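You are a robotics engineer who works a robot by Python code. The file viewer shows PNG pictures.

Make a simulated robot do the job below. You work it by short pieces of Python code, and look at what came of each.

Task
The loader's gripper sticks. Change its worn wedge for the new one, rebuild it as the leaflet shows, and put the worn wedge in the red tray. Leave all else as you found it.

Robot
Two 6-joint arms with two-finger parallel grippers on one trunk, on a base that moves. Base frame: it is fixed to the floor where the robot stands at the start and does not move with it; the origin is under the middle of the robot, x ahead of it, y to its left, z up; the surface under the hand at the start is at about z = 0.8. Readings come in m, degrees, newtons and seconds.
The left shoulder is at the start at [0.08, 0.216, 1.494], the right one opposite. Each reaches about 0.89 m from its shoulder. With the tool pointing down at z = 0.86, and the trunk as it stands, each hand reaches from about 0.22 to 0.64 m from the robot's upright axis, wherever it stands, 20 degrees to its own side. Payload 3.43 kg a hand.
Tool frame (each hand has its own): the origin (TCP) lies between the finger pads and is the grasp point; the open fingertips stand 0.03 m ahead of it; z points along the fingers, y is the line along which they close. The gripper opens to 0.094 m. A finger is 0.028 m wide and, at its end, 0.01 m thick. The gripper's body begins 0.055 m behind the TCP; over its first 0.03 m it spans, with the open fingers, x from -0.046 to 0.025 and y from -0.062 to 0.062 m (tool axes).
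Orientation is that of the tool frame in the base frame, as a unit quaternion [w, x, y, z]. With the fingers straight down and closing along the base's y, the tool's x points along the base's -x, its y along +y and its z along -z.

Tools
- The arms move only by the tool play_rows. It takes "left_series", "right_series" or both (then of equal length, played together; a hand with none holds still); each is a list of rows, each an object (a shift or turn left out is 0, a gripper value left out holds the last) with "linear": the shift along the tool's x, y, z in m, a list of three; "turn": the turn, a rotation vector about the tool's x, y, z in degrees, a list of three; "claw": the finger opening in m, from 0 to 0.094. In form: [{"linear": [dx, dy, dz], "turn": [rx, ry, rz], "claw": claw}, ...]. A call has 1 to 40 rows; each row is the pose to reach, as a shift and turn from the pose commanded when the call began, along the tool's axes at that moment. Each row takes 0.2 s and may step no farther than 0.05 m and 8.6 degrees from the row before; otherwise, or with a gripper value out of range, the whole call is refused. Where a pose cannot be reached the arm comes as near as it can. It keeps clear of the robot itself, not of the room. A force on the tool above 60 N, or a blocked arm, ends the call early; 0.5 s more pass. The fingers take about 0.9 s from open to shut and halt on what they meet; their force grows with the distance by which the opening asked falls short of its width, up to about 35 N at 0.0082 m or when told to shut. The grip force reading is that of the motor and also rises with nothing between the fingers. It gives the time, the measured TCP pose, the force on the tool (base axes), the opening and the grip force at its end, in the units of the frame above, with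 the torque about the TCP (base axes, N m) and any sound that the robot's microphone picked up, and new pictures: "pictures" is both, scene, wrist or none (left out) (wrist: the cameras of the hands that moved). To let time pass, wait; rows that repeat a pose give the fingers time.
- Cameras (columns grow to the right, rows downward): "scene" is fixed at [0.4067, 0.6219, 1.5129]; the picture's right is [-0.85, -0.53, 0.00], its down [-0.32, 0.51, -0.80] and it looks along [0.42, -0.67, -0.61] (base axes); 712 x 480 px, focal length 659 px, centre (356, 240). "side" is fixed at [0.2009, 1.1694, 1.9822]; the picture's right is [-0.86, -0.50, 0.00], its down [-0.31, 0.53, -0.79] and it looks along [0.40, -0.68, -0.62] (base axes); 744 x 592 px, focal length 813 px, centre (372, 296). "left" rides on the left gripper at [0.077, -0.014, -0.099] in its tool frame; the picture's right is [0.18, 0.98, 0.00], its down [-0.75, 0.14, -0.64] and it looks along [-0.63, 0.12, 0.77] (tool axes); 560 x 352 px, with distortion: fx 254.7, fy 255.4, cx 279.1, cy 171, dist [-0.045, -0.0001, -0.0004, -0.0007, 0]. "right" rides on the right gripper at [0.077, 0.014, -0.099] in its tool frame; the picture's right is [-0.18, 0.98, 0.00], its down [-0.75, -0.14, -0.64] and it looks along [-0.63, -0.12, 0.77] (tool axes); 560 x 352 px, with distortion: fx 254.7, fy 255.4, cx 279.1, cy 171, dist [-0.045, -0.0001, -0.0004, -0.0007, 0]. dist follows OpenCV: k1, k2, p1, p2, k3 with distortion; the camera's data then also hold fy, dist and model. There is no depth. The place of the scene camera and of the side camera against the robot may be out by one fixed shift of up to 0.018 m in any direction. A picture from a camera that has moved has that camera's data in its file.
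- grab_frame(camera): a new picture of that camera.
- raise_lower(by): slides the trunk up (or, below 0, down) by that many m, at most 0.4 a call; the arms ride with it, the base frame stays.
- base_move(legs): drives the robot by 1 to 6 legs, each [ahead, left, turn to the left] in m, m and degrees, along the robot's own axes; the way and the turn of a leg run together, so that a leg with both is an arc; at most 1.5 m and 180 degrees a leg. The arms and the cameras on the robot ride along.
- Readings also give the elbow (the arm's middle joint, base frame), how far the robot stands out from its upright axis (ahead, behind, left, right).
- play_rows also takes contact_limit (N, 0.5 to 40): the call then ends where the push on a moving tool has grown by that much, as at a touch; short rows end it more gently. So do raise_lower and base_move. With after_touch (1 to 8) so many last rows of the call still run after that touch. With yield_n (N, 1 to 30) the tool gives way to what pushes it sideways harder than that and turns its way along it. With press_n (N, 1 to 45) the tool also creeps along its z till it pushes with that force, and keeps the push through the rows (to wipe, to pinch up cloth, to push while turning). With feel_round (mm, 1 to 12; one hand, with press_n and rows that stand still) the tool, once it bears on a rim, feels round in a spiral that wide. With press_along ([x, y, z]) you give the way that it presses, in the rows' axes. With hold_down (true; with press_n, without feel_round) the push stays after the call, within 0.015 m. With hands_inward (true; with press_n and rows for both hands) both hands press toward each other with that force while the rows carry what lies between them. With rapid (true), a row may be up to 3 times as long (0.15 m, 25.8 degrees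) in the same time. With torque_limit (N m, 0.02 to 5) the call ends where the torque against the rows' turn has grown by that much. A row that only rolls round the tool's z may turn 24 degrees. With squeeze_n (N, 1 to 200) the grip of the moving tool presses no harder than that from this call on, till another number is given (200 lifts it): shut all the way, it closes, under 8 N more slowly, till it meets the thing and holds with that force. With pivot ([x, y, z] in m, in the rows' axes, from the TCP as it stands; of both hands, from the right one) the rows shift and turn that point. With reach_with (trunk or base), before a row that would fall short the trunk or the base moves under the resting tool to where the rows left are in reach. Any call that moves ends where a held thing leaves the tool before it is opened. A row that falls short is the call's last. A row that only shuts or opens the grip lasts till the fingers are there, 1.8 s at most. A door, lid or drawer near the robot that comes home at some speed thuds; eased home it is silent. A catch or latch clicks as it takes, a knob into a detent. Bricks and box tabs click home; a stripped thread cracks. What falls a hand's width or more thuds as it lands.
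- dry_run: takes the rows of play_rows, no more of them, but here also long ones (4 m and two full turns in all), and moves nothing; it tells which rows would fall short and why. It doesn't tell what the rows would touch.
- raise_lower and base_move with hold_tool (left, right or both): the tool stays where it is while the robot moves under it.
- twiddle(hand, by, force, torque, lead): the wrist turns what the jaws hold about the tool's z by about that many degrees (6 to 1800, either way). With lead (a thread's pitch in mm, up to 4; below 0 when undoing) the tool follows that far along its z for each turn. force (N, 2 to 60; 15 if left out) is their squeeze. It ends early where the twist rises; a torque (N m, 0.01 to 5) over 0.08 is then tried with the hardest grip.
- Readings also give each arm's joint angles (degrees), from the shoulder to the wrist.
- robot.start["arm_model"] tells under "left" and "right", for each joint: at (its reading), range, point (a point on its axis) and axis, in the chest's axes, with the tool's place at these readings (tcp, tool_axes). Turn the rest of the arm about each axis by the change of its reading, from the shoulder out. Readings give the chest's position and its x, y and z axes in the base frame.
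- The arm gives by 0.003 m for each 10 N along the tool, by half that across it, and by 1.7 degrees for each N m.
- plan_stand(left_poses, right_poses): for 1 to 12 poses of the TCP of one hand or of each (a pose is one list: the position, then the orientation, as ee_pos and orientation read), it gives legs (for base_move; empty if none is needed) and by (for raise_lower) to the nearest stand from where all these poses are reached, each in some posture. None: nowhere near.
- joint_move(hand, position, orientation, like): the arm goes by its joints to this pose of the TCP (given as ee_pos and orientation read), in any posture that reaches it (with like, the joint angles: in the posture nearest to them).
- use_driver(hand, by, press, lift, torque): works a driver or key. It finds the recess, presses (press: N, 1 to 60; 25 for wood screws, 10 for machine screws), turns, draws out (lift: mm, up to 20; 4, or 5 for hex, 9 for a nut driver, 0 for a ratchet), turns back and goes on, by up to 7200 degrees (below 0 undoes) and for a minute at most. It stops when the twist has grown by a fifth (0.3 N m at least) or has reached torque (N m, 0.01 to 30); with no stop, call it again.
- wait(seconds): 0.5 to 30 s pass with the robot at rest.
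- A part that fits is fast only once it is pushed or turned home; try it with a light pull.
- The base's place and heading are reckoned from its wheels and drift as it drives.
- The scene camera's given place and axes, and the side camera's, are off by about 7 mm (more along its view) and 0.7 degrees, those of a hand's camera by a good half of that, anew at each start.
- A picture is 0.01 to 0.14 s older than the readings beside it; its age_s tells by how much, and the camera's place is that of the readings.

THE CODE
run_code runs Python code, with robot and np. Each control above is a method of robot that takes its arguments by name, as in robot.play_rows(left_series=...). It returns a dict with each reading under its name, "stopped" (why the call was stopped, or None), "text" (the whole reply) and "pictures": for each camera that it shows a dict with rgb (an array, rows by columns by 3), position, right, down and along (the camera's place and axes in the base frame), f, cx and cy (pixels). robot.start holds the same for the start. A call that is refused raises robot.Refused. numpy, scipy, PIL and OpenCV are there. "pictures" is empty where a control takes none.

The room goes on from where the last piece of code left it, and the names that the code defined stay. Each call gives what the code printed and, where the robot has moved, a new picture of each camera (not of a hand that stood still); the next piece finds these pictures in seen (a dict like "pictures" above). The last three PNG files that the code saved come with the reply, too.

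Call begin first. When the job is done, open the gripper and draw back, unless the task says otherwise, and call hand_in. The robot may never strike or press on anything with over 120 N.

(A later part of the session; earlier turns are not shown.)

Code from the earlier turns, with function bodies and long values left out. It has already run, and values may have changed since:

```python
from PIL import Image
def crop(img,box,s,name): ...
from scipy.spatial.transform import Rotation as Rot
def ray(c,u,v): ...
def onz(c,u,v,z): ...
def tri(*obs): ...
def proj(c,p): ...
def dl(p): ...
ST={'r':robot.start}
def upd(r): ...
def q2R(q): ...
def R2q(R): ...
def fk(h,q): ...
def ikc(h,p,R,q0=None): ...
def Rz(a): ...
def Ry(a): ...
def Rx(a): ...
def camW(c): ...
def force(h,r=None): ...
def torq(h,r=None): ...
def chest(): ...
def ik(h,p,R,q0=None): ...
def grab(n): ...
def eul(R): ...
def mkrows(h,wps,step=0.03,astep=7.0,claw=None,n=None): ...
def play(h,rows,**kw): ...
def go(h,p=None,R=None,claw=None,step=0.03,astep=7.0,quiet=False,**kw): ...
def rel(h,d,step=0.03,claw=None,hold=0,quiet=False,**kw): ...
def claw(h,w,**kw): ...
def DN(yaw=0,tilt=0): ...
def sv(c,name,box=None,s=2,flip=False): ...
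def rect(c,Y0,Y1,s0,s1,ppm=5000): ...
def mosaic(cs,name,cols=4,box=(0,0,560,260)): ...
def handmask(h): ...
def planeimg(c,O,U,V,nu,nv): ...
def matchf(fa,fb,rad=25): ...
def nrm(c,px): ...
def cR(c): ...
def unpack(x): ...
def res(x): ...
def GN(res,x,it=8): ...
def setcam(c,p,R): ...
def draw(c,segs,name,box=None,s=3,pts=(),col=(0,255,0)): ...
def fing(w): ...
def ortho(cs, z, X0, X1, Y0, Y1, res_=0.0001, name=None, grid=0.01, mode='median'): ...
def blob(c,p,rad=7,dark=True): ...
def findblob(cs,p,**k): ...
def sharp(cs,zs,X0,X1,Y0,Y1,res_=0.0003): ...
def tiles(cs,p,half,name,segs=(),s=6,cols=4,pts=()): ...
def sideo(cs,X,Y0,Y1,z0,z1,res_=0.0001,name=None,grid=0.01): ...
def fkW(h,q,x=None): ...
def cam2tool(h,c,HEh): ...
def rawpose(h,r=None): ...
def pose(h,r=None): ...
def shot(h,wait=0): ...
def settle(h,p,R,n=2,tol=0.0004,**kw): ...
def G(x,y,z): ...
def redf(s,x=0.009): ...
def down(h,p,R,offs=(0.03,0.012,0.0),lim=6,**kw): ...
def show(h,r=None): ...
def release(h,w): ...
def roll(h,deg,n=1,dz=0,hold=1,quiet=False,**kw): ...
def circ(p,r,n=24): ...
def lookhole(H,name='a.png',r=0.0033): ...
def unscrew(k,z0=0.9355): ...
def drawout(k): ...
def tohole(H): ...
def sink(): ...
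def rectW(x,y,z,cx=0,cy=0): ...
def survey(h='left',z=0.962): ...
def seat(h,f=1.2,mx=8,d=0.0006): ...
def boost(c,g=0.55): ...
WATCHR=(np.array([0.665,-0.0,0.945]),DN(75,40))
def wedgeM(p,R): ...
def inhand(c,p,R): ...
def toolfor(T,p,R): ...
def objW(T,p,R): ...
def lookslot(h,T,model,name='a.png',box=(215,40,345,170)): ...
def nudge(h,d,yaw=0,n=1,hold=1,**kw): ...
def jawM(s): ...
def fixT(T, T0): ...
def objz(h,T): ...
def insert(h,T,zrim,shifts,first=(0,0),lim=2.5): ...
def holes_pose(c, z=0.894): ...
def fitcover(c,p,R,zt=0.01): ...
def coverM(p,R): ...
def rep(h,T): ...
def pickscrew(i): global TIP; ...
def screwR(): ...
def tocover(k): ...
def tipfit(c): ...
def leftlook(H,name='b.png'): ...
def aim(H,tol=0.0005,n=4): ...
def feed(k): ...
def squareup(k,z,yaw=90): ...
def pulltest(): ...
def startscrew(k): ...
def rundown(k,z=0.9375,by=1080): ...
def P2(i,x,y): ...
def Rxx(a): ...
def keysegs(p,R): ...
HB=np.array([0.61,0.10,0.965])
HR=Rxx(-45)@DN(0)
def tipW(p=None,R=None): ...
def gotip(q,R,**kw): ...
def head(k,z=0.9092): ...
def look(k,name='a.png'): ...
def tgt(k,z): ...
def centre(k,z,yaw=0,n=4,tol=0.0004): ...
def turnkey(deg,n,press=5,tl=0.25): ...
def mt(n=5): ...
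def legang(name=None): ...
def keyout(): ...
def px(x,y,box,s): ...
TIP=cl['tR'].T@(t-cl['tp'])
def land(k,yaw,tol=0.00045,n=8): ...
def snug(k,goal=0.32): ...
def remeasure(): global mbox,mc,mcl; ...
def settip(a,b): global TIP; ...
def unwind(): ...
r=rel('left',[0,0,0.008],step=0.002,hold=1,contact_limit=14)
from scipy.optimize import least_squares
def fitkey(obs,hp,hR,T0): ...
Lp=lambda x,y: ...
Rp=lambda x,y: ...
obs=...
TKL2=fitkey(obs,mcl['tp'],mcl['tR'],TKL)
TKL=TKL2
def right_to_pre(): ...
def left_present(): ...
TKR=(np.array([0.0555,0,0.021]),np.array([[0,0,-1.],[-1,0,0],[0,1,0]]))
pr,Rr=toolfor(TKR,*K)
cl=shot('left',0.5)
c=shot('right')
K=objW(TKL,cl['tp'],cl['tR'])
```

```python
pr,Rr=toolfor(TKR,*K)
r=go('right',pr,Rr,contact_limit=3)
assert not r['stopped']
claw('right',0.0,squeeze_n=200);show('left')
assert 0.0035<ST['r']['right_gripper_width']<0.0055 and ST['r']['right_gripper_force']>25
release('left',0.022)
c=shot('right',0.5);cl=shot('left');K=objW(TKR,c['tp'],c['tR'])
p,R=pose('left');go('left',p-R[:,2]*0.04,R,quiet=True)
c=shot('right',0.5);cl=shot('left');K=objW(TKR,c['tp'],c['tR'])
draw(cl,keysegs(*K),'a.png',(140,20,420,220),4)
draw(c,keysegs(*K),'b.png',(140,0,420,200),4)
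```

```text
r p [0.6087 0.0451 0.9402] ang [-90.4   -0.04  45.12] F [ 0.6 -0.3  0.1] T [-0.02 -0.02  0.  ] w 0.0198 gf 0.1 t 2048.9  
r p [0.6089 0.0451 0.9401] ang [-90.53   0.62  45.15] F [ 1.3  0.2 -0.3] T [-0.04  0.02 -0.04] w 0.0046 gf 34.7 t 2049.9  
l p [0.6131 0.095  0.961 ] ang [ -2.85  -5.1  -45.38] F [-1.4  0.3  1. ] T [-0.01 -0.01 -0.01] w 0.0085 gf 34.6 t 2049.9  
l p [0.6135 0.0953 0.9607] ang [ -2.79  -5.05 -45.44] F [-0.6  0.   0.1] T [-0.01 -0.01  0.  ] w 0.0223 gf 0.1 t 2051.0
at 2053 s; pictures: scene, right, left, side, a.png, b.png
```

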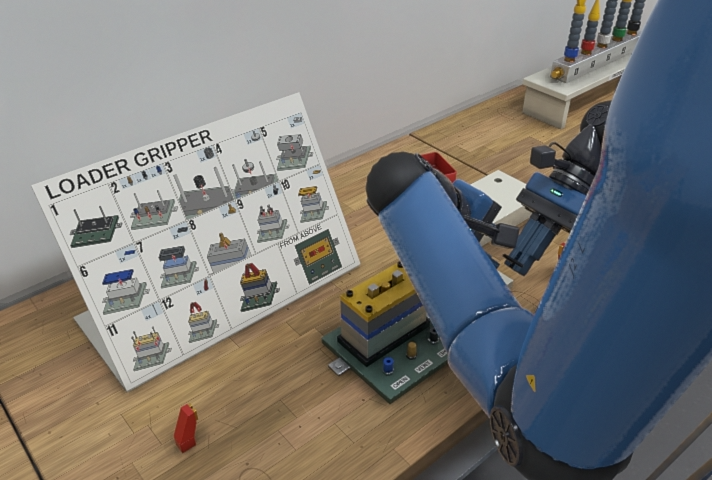

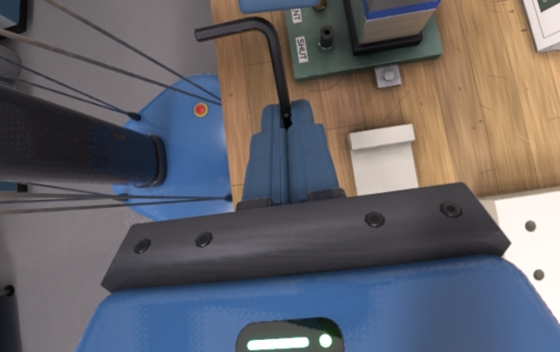

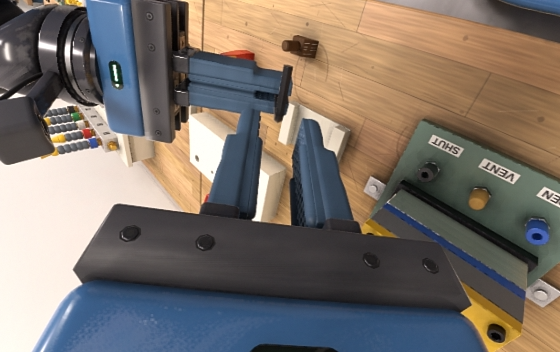

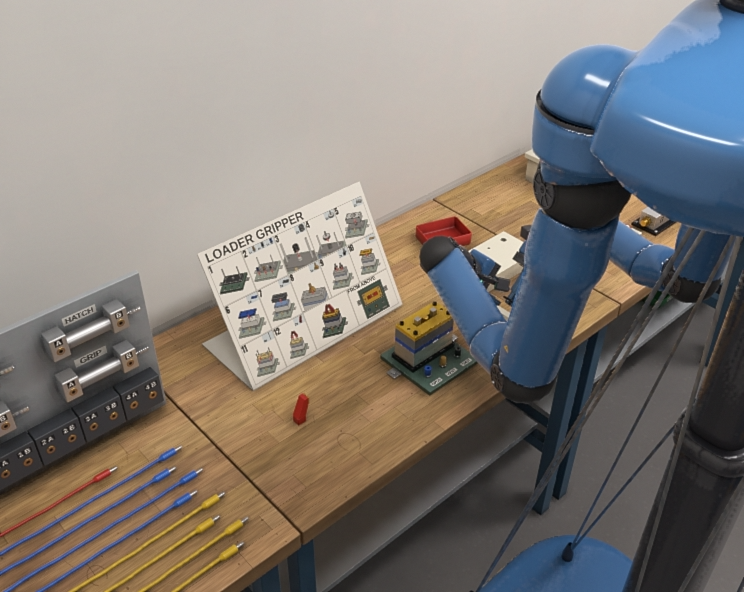

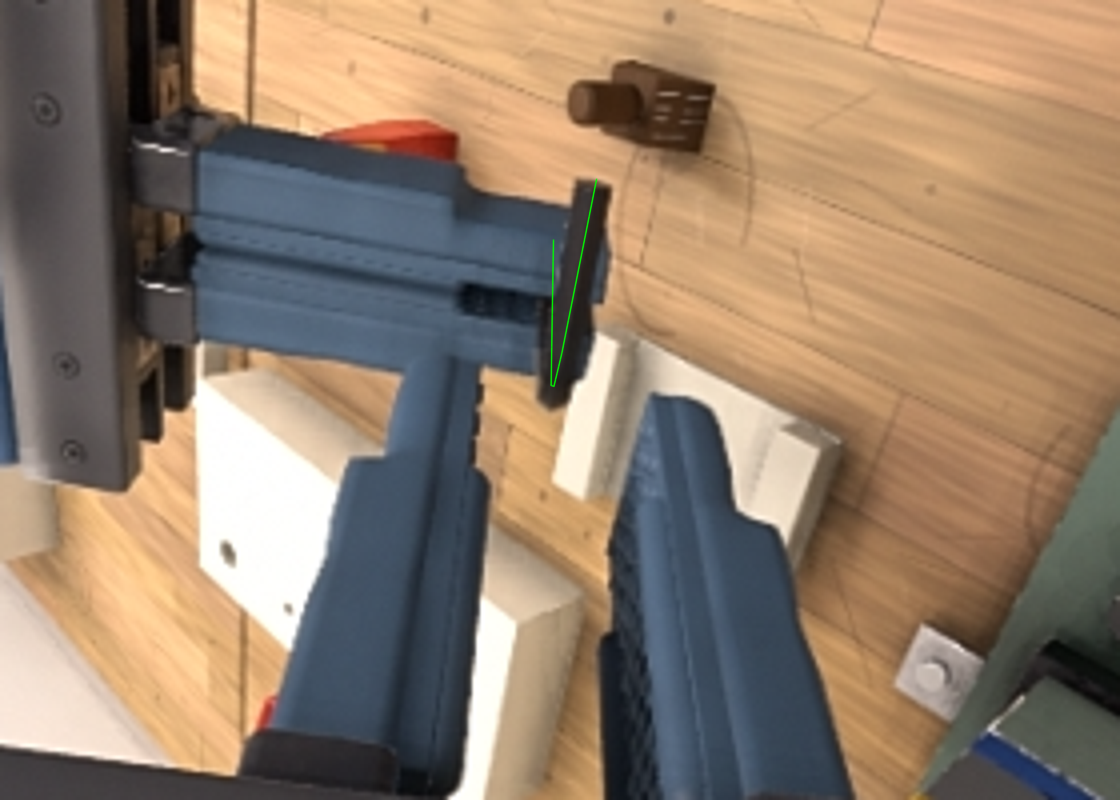

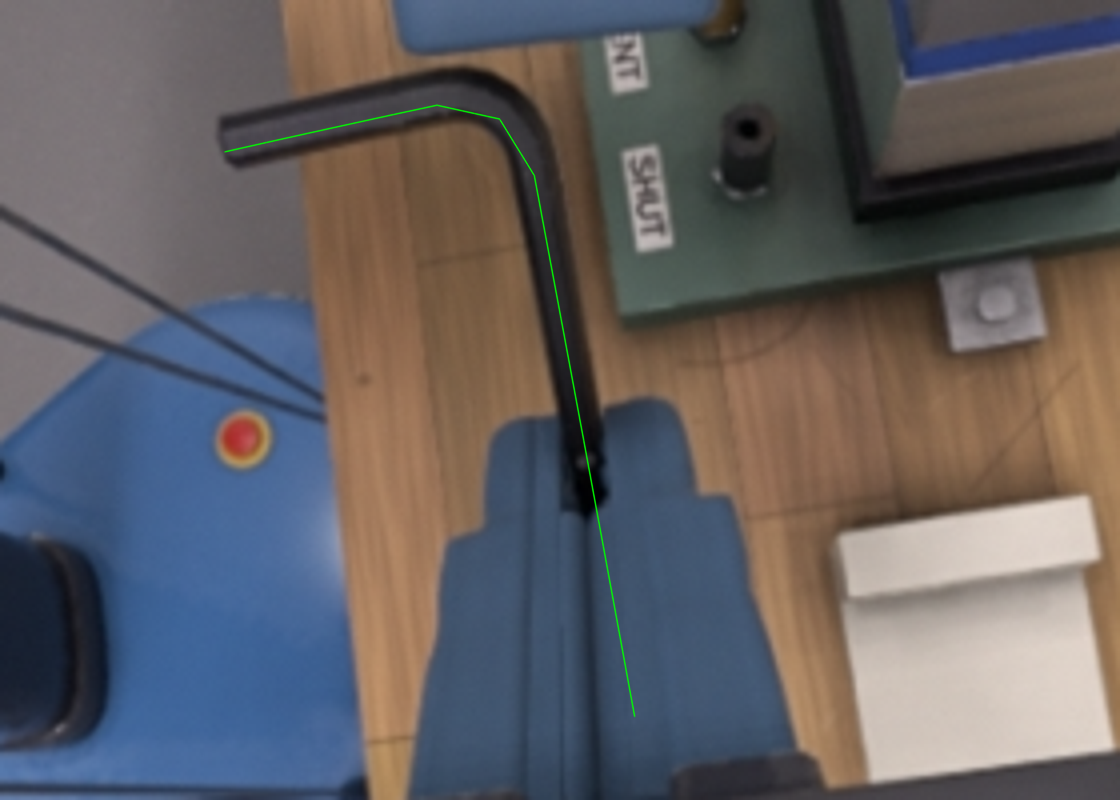

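```python
TKR=(np.array([0.0565,0,0.021]),TKR[1])
K=objW(TKR,*pose('right'))
for d in (0.015,-0.007):
    r=go('left',K[0]-K[1][:,2]*d+K[1][:,0]*0.004,K[1],contact_limit=3)
    assert not r['stopped']
claw('left',0.0,squeeze_n=200);show('right')
assert 0.007<ST['r']['left_gripper_width']<0.009 and ST['r']['left_gripper_force']>25
cl=shot('left',0.5);c=shot('right');TKL=inhand(cl,*objW(TKR,c['tp'],c['tR']));print(TKL)
release('right',0.02)
p,R=pose('right')
go('right',p-R[:,2]*0.04,R,quiet=True)
go('right',p-R[:,2]*0.06+[0,-0.06,0],R,claw=0.094,quiet=True)
go('left',[0.62,0.14,1.02],DN(0),quiet=True)
TIP=TKL[0]+TKL[1]@np.array([0,0,0.0925])
gotip([0.72,0.20,0.935],DN(0),quiet=True)
go('right',[0.62,-0.06,1.0],DN(-60,0),quiet=True)
go('right',[0.63,-0.05,1.0],DN(30,0),quiet=True)
go('right',WATCHR[0],WATCHR[1],quiet=True)
remeasure()
```

```text
l p [0.6053 0.1094 0.9755] ang [ -0.14   0.21 -44.82] F [ 0.6 -0.3  0.5] T [-0.    0.01  0.03] w 0.0223 gf 0.0 t 2054.2  
l p [0.6048 0.0953 0.9583] ang [ -0.71  -0.38 -44.73] F [ 0.9  0.2 -0.5] T [-0.01  0.03 -0.04] w 0.0223 gf 0.0 t 2055.4  
l p [0.6043 0.0945 0.9596] ang [ -0.78  -0.41 -44.77] F [ 0.   0.  -0.1] T [-0.    0.01  0.03] w 0.0083 gf 35.2 t 2056.3  
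r p [0.6086 0.0444 0.9393] ang [-90.46   0.64  45.16] F [-0.5  0.5  0. ] T [-0.06 -0.04 -0.06] w 0.0046 gf 35.7 t 2056.3  
(array([-0.0045, -0.0003, -0.0067]), array([[ 1.    ,  0.0005, -0.0035],
       [-0.0006,  1.    , -0.0005],
       [ 0.0035,  0.0005,  1.    ]]))
r p [0.6086 0.0448 0.9394] ang [-90.36   0.51  45.11] F [0.  0.5 0.4] T [-0.    0.01  0.  ] w 0.02 gf 0.0 t 2057.8
at 2075 s; pictures: scene, right, left, side, a.png
```

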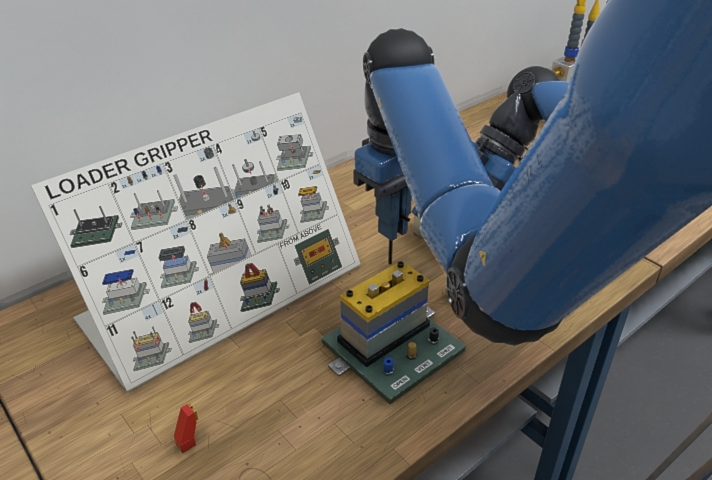

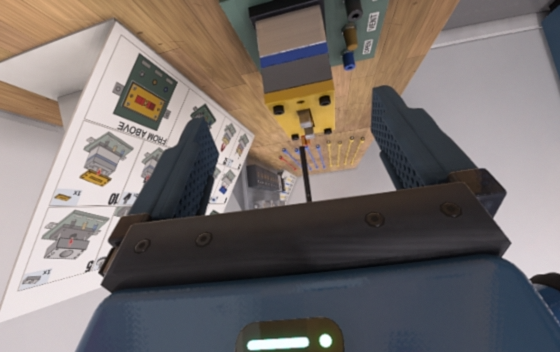

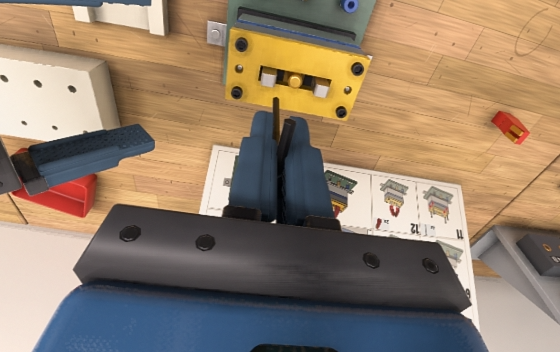

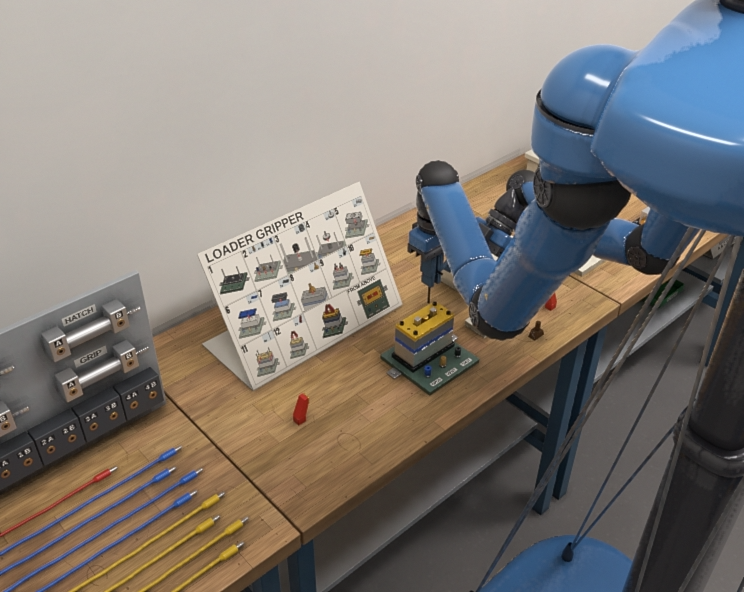

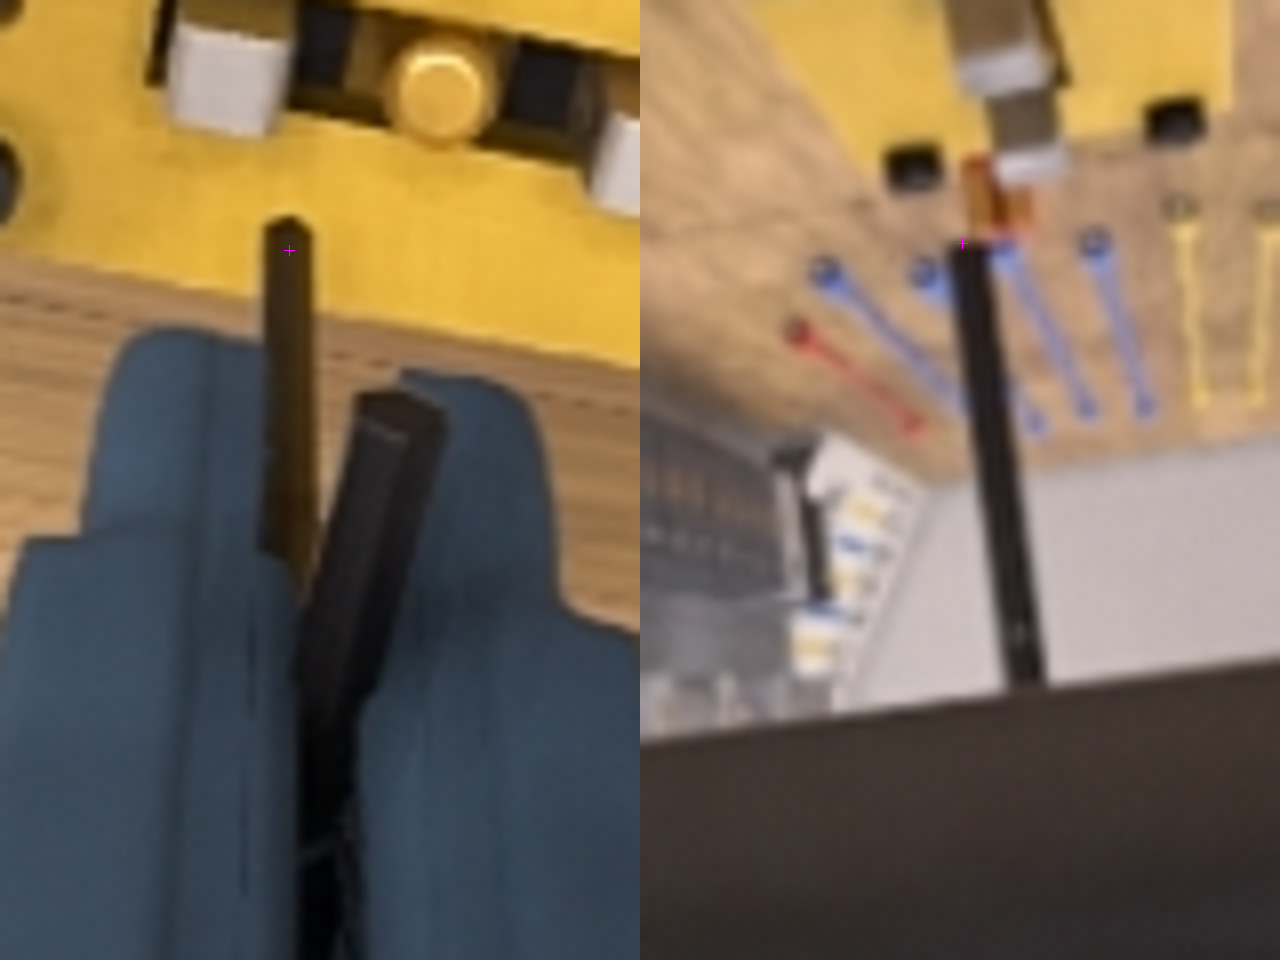

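```python
settip((288,238),(967,245))
go('right',[0.725,0.06,0.945],DN(85,38),quiet=True)
gotip(tgt('BR',0.930),DN(20),quiet=True)
if land('BR',20):
    look('BR','b.png');ok=snug('BR',0.31);print(ok)
cl,c=look('BR')
```

```text
[-0.0039 -0.0006  0.0856] [0.0004, 0.0004]
 e [-0.1 -0.7 -0.7] e [ 0.6  0.2 -0.4] e [ 0.1  0.2 -0.2]
tip [0.7309 0.1673 0.9095]
yaw 5 tip [0.7313 0.1669 0.9071] Tz 0.03 mean 0.03 F [-0.2 -0.1  1.7] w 0.0083  
yaw -10 tip [0.7306 0.1675 0.9065] Tz 0.13 mean 0.13 F [-0.8 -2.   2.7] w 0.0083  
yaw -25 tip [0.7308 0.168  0.9066] Tz 0.15 mean 0.15 F [-0.5 -1.6  2.9] w 0.0084  
yaw -40 tip [0.7305 0.1676 0.9059] Tz 0.16 mean 0.16 F [-1.5 -0.4  4.5] w 0.0084  
yaw -55 tip [0.7309 0.1675 0.9061] Tz 0.18 mean 0.18 F [-1.6 -1.6  4.1] w 0.0084  
yaw -70 tip [0.7308 0.1676 0.9063] Tz 0.27 mean 0.18 F [-0.2 -0.6  3.2] w 0.0083  
yaw -85 tip [0.731  0.1674 0.9062] Tz 0.29 mean 0.23 F [-1.4 -1.4  5.6] w 0.0083  
yaw -92 tip [0.7313 0.1678 0.9065] Tz 0.26 mean 0.26 F [-1.  -0.5  0.9] w 0.0084 stopped in row 5 (left hand): the torque grew by the amount asked; the commanded pose is now the measured one 
yaw -93 tip [0.7321 0.1675 0.9063] Tz 0.36 mean 0.36 F [-1.1 -1.8  0.9] w 0.0086 stopped in row 3 (left hand): the torque grew by the amount asked; the commanded pose is now the measured one 
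True
tip [0.732  0.1674 0.9064]
at 2104 s; pictures: scene, right, left, side, b.png, a.png
```

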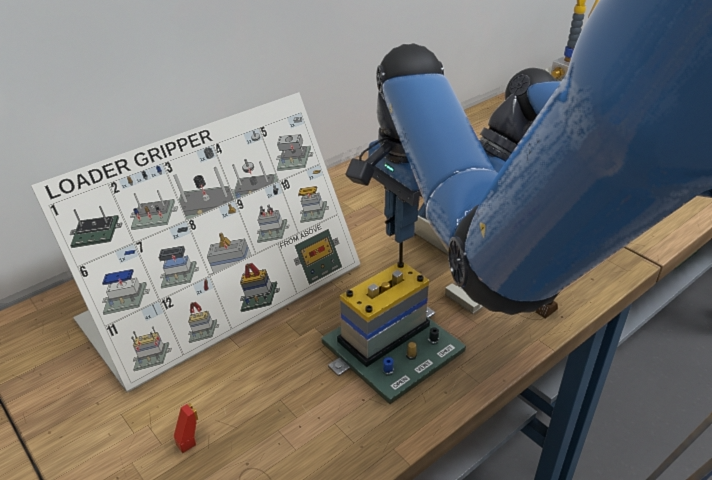

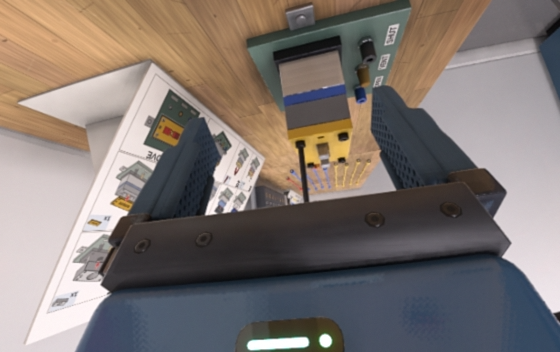

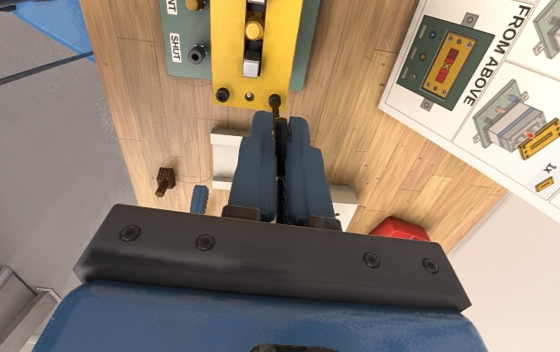

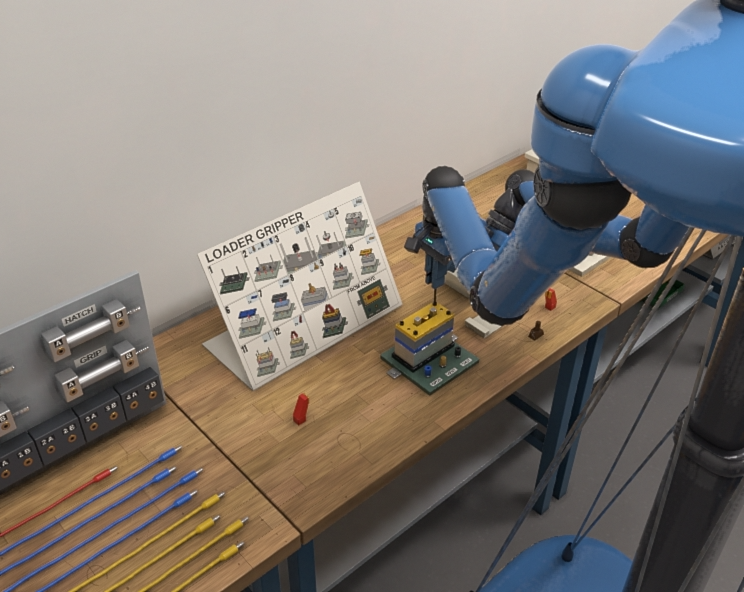

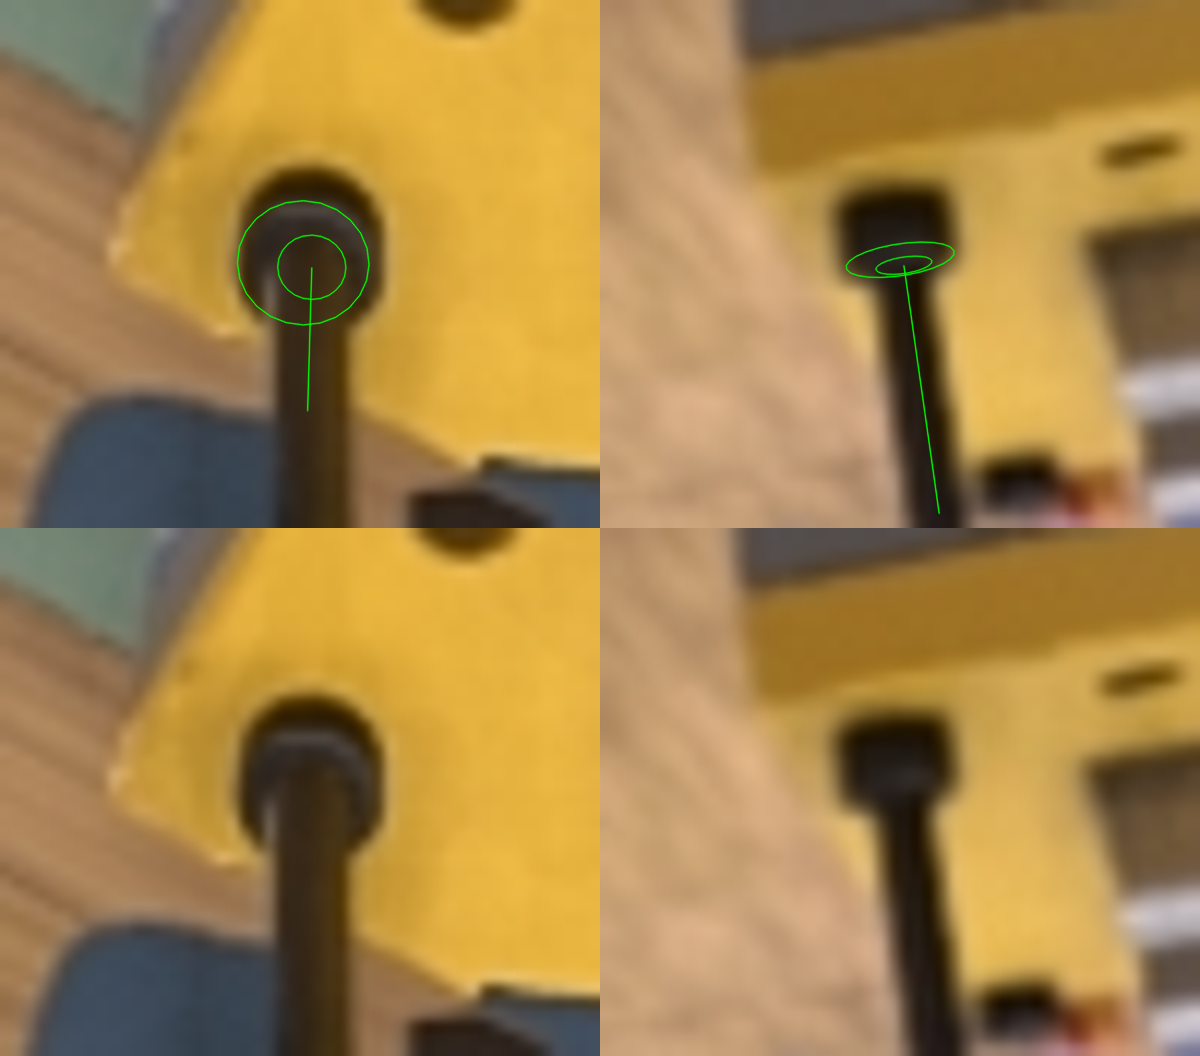

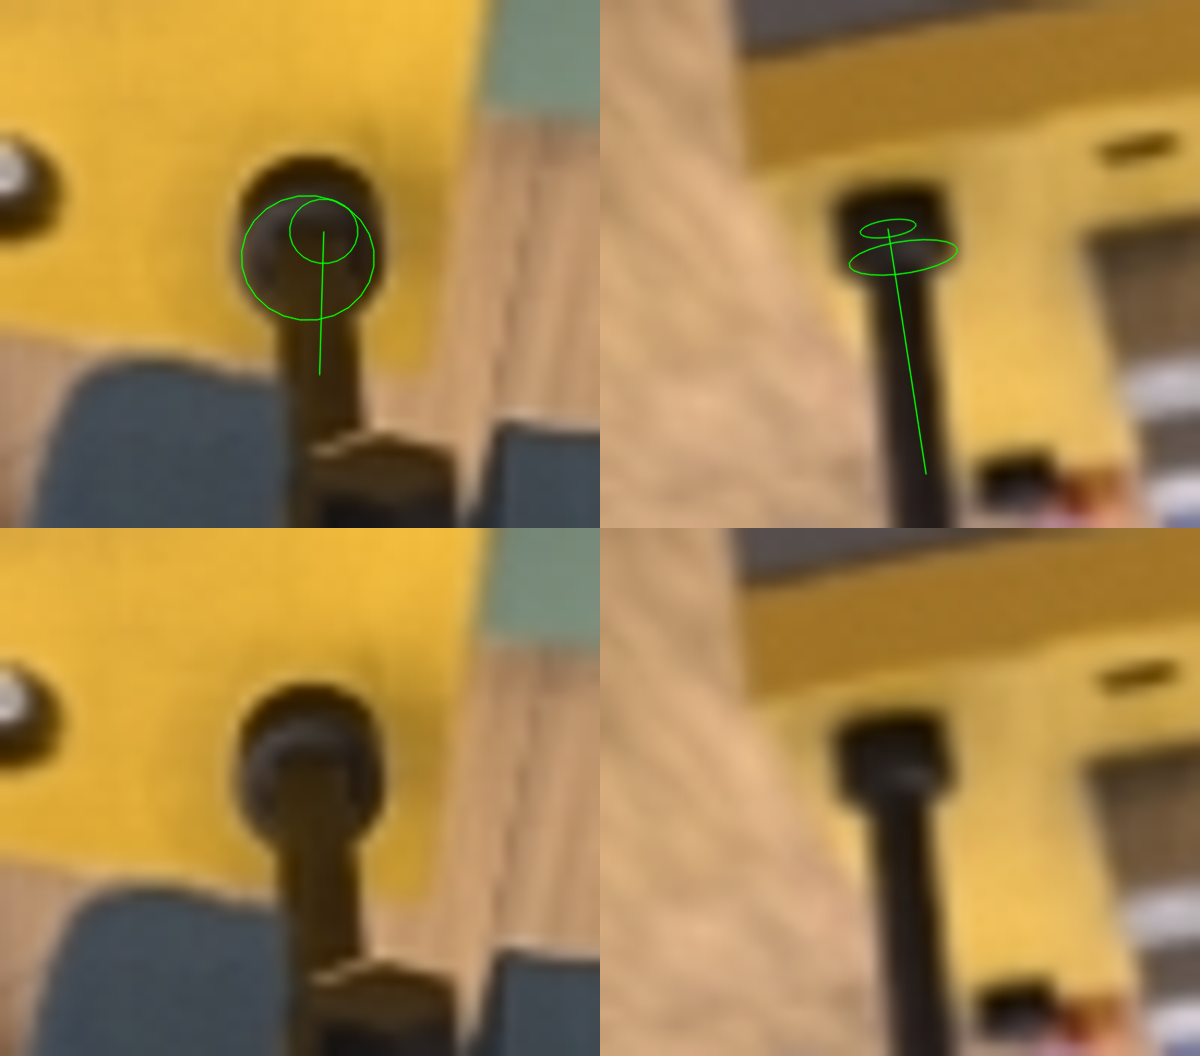

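```python
def snug2(k):
    y0=eul(pose('left')[1])[0];IN=False
    while ST['r']['left_joint angles'][6]>-150:
        st=10 if IN else 12
        rows=[{'turn':[0,0,st*i/6]} for i in range(1,7)]
        tb=torq('left')[2]
        r=play('left',rows,pivot=[float(x) for x in TIP],press_n=4 if IN else 3,torque_limit=float(np.clip(0.5-tb,0.12,0.45)))
        t0=torq('left')[2];ex=[l for l in r['text'].split('\n') if 'sound' in l or 'heard' in l]
        m=mt(3) if t0>0.26 else (np.array([0,0,t0]),force('left'))
        yw=eul(pose('left')[1])[0]
        IN=IN or t0>0.1 or tipW()[2]<0.9080
        print('yaw %.0f tip %s Tz %.2f mean %.2f F %s w %.4f'%(yw,tipW(),t0,m[0][2],np.round(m[1],1),ST['r']['left_gripper_width']),(r['stopped'] or '')[:60],ex or '')
        if m[0][2]>0.36 or ST['r']['left_gripper_width']>0.0095 or ex or r['stopped']: return True
        if yw<-150 or (not IN and y0-yw>70): return False
    return False
r=keyout();assert not r['stopped']
t=tipW();gotip([t[0],t[1],0.930],DN(-35),quiet=True);gotip([t[0],t[1],0.930],DN(20),quiet=True)
gotip(tgt('FR',0.930),DN(20),quiet=True)
if land('FR',20):
    look('FR','b.png');ok=snug2('FR');print(ok)
cl,c=look('FR')
```

```text
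Tz 0.13 Tz 0.02
l p [0.7316 0.1719 1.0001] ang [-88.08   0.82   0.07] F [ 0.  -0.7 -0.6] T [0.01 0.   0.01] w 0.0081 gf 34.8 t 2106.7  
 e [ 1.1 -0.4  0.1] e [-0.3 -0.9 -1.3] e [-0.7 -0.6 -1.2] e [ 0.  -0.6 -0.9] e [-0.2 -0.1 -0.8]
tip [0.6912 0.1673 0.9089]
yaw 8 tip [0.6914 0.167  0.9094] Tz 0.02 mean 0.02 F [-1.   0.1  3.8] w 0.0081  
yaw -4 tip [0.6911 0.1674 0.909 ] Tz -0.01 mean -0.01 F [-0.3  0.1  2.8] w 0.0081  
yaw -16 tip [0.691  0.1669 0.9087] Tz 0.02 mean 0.02 F [-0.3  0.5  3.4] w 0.0081  
yaw -28 tip [0.6916 0.1676 0.9075] Tz -0.02 mean -0.02 F [ 0.2 -0.3 -0.8] w 0.0081  
yaw -38 tip [0.6912 0.1675 0.9057] Tz 0.06 mean 0.06 F [-0.9  0.3  2.8] w 0.0081  
yaw -47 tip [0.6911 0.1671 0.9059] Tz 0.35 mean 0.25 F [-0.6 -1.5  3.2] w 0.0082  
yaw -57 tip [0.6919 0.1671 0.9062] Tz 0.36 mean 0.26 F [-1.7 -1.   5.4] w 0.0083  
yaw -67 tip [0.6914 0.1673 0.9059] Tz 0.36 mean 0.31 F [-1.2 -2.1  3.1] w 0.0083  
yaw -70 tip [0.6916 0.1682 0.9059] Tz 0.36 mean 0.32 F [-0.7 -1.7  0.3] w 0.0085 stopped in row 4 (left hand): the torque grew by the amount  
True
tip [0.6916 0.168  0.9058]
at 2148 s; pictures: scene, left, side, b.png, a.png
```

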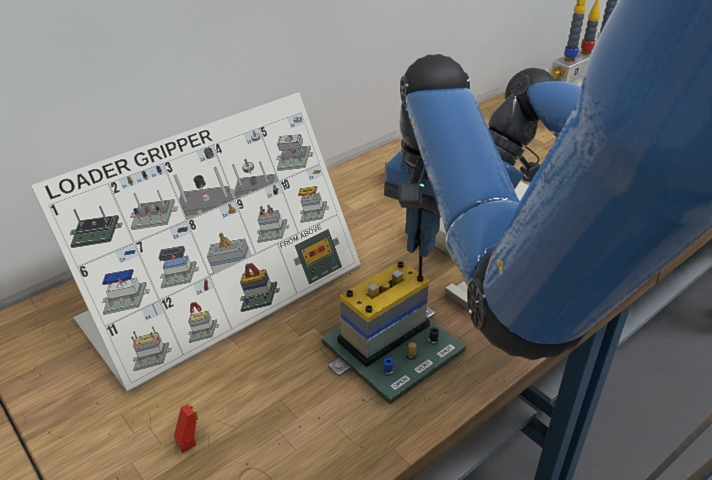

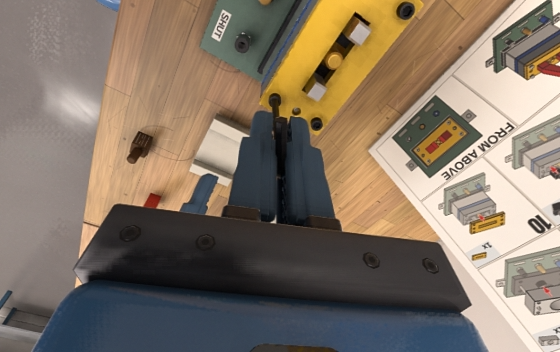

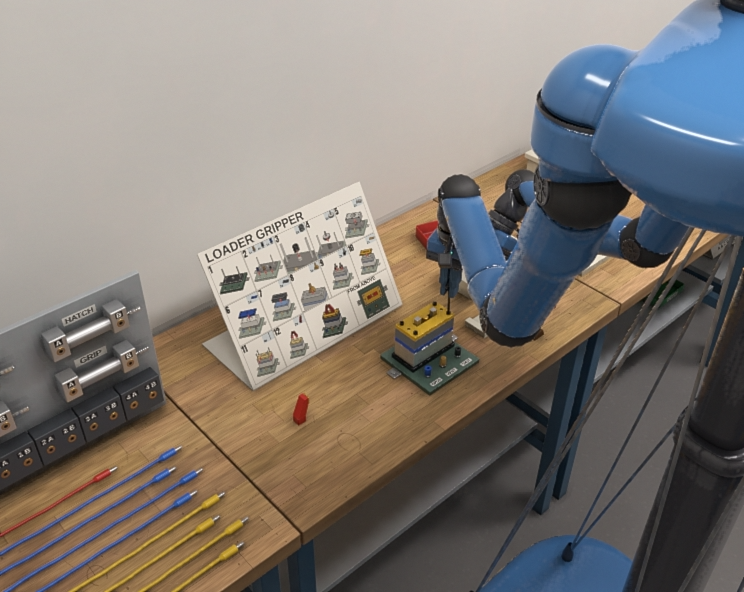

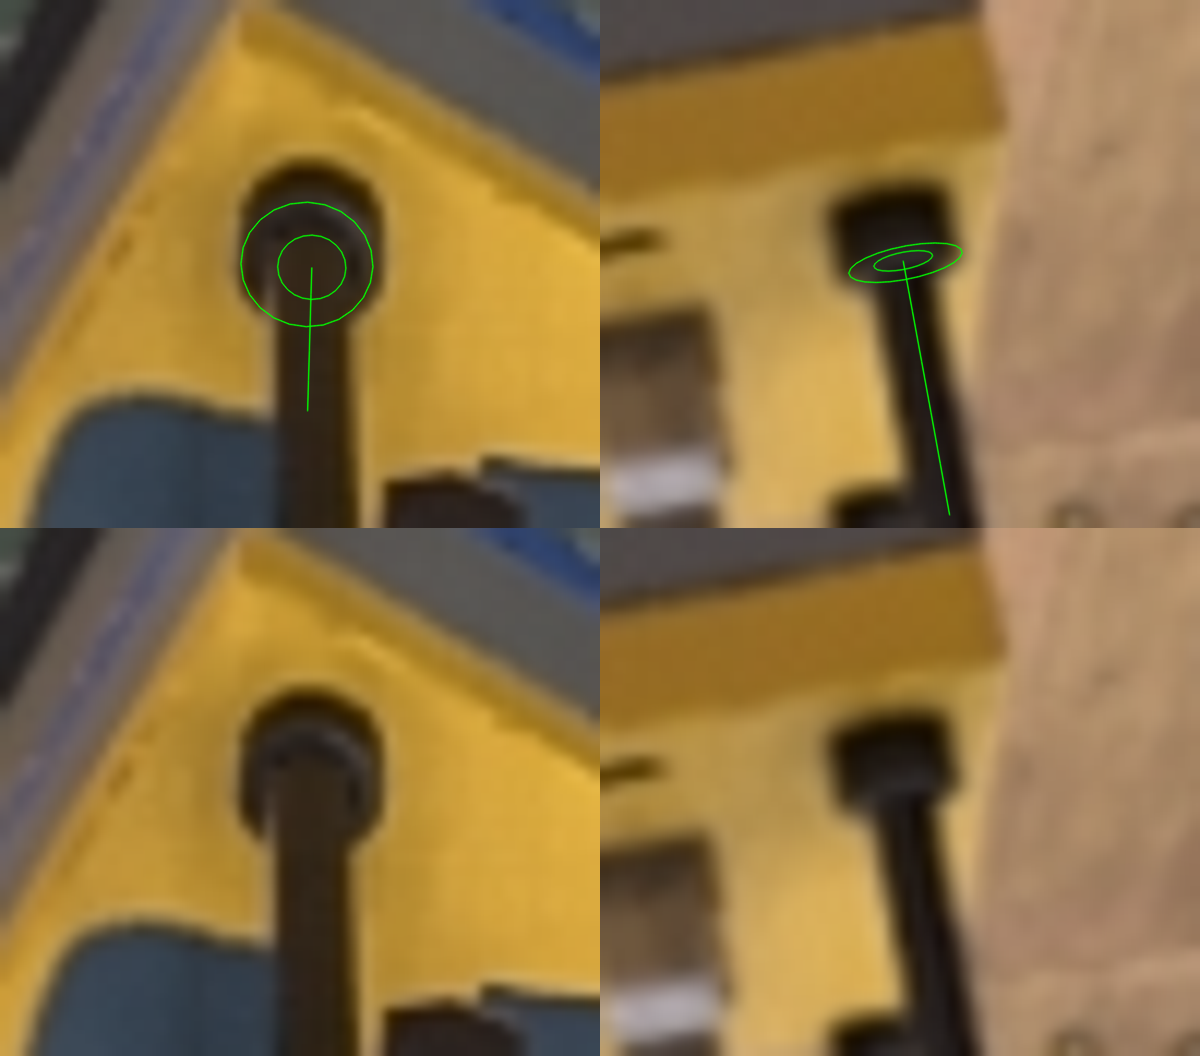

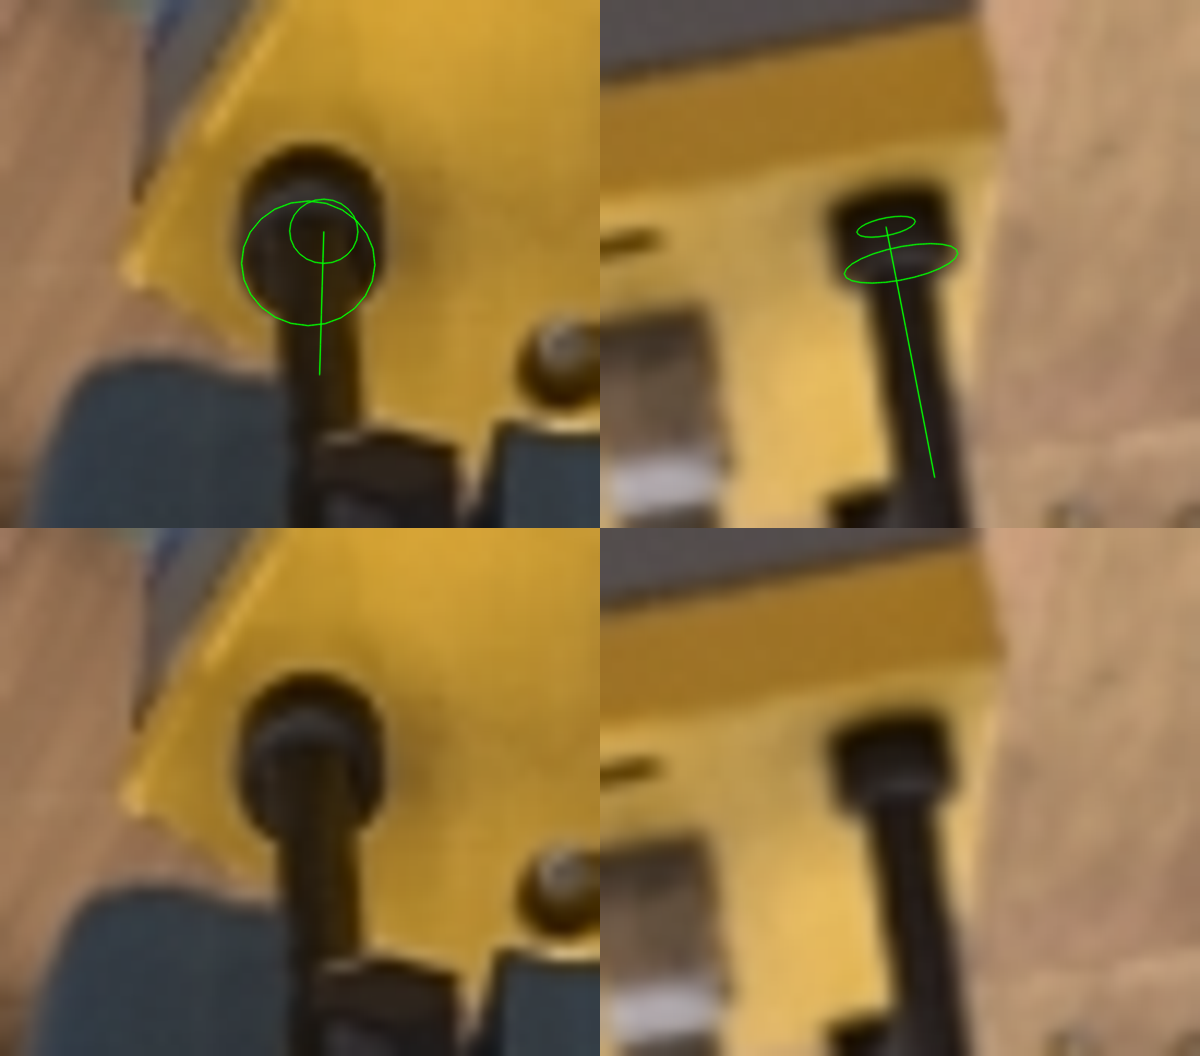

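```python
r=keyout();assert not r['stopped']
t=tipW();gotip([t[0],t[1],0.930],DN(-25),quiet=True);gotip([t[0],t[1],0.930],DN(20),quiet=True)
gotip(tgt('BL',0.930),DN(20),quiet=True)
go('right',[0.735,0.105,0.945],DN(85,38),quiet=True)
if land('BL',20):
    look('BL','b.png');ok=snug2('BL');print(ok)
cl,c=look('BL')
```

```text
Tz 0.11 Tz 0.01
l p [0.6898 0.1713 0.9996] ang [-64.61   0.54   0.21] F [-0.1  0.1  0.2] T [ 0.04  0.   -0.02] w 0.008 gf 34.8 t 2150.6  
 e [ 1.1  0.8 -0.6] e [ 0.1 -0.5  0.2] e [-0.  -0.5 -1.3] e [ 0.1 -1.  -1.3] e [ 1.   0.1 -0.1] e [ 0.6 -0.7 -1.1] e [-0.3 -0.3 -1. ]
tip [0.7316 0.2631 0.9088]
yaw 8 tip [0.7315 0.2628 0.9087] Tz 0.00 mean 0.00 F [-1.4 -0.   2.9] w 0.0080  
yaw -4 tip [0.7322 0.2628 0.9092] Tz 0.03 mean 0.03 F [-0.3 -0.8  3.9] w 0.0080  
yaw -16 tip [0.7315 0.2629 0.908 ] Tz 0.01 mean 0.01 F [0.3 0.5 0.6] w 0.0080  
yaw -26 tip [0.7318 0.263  0.9057] Tz 0.05 mean 0.05 F [-0.3 -0.3  4. ] w 0.0080  
yaw -36 tip [0.7322 0.263  0.9063] Tz 0.30 mean 0.26 F [-1.3 -0.9  3.1] w 0.0082  
yaw -46 tip [0.7323 0.2634 0.9057] Tz 0.29 mean 0.28 F [-1.3 -1.5  5.5] w 0.0082  
yaw -56 tip [0.7316 0.2632 0.9058] Tz 0.32 mean 0.33 F [-1.3 -1.7  3.5] w 0.0083  
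yaw -56 tip [0.7317 0.2633 0.906 ] Tz 0.37 mean 0.34 F [-1.9 -1.9  1.7] w 0.0084 stopped in row 3 (left hand): the torque grew by the amount  
True
tip [0.7319 0.2633 0.906 ]
at 2195 s; pictures: scene, right, left, side, b.png, a.png
```

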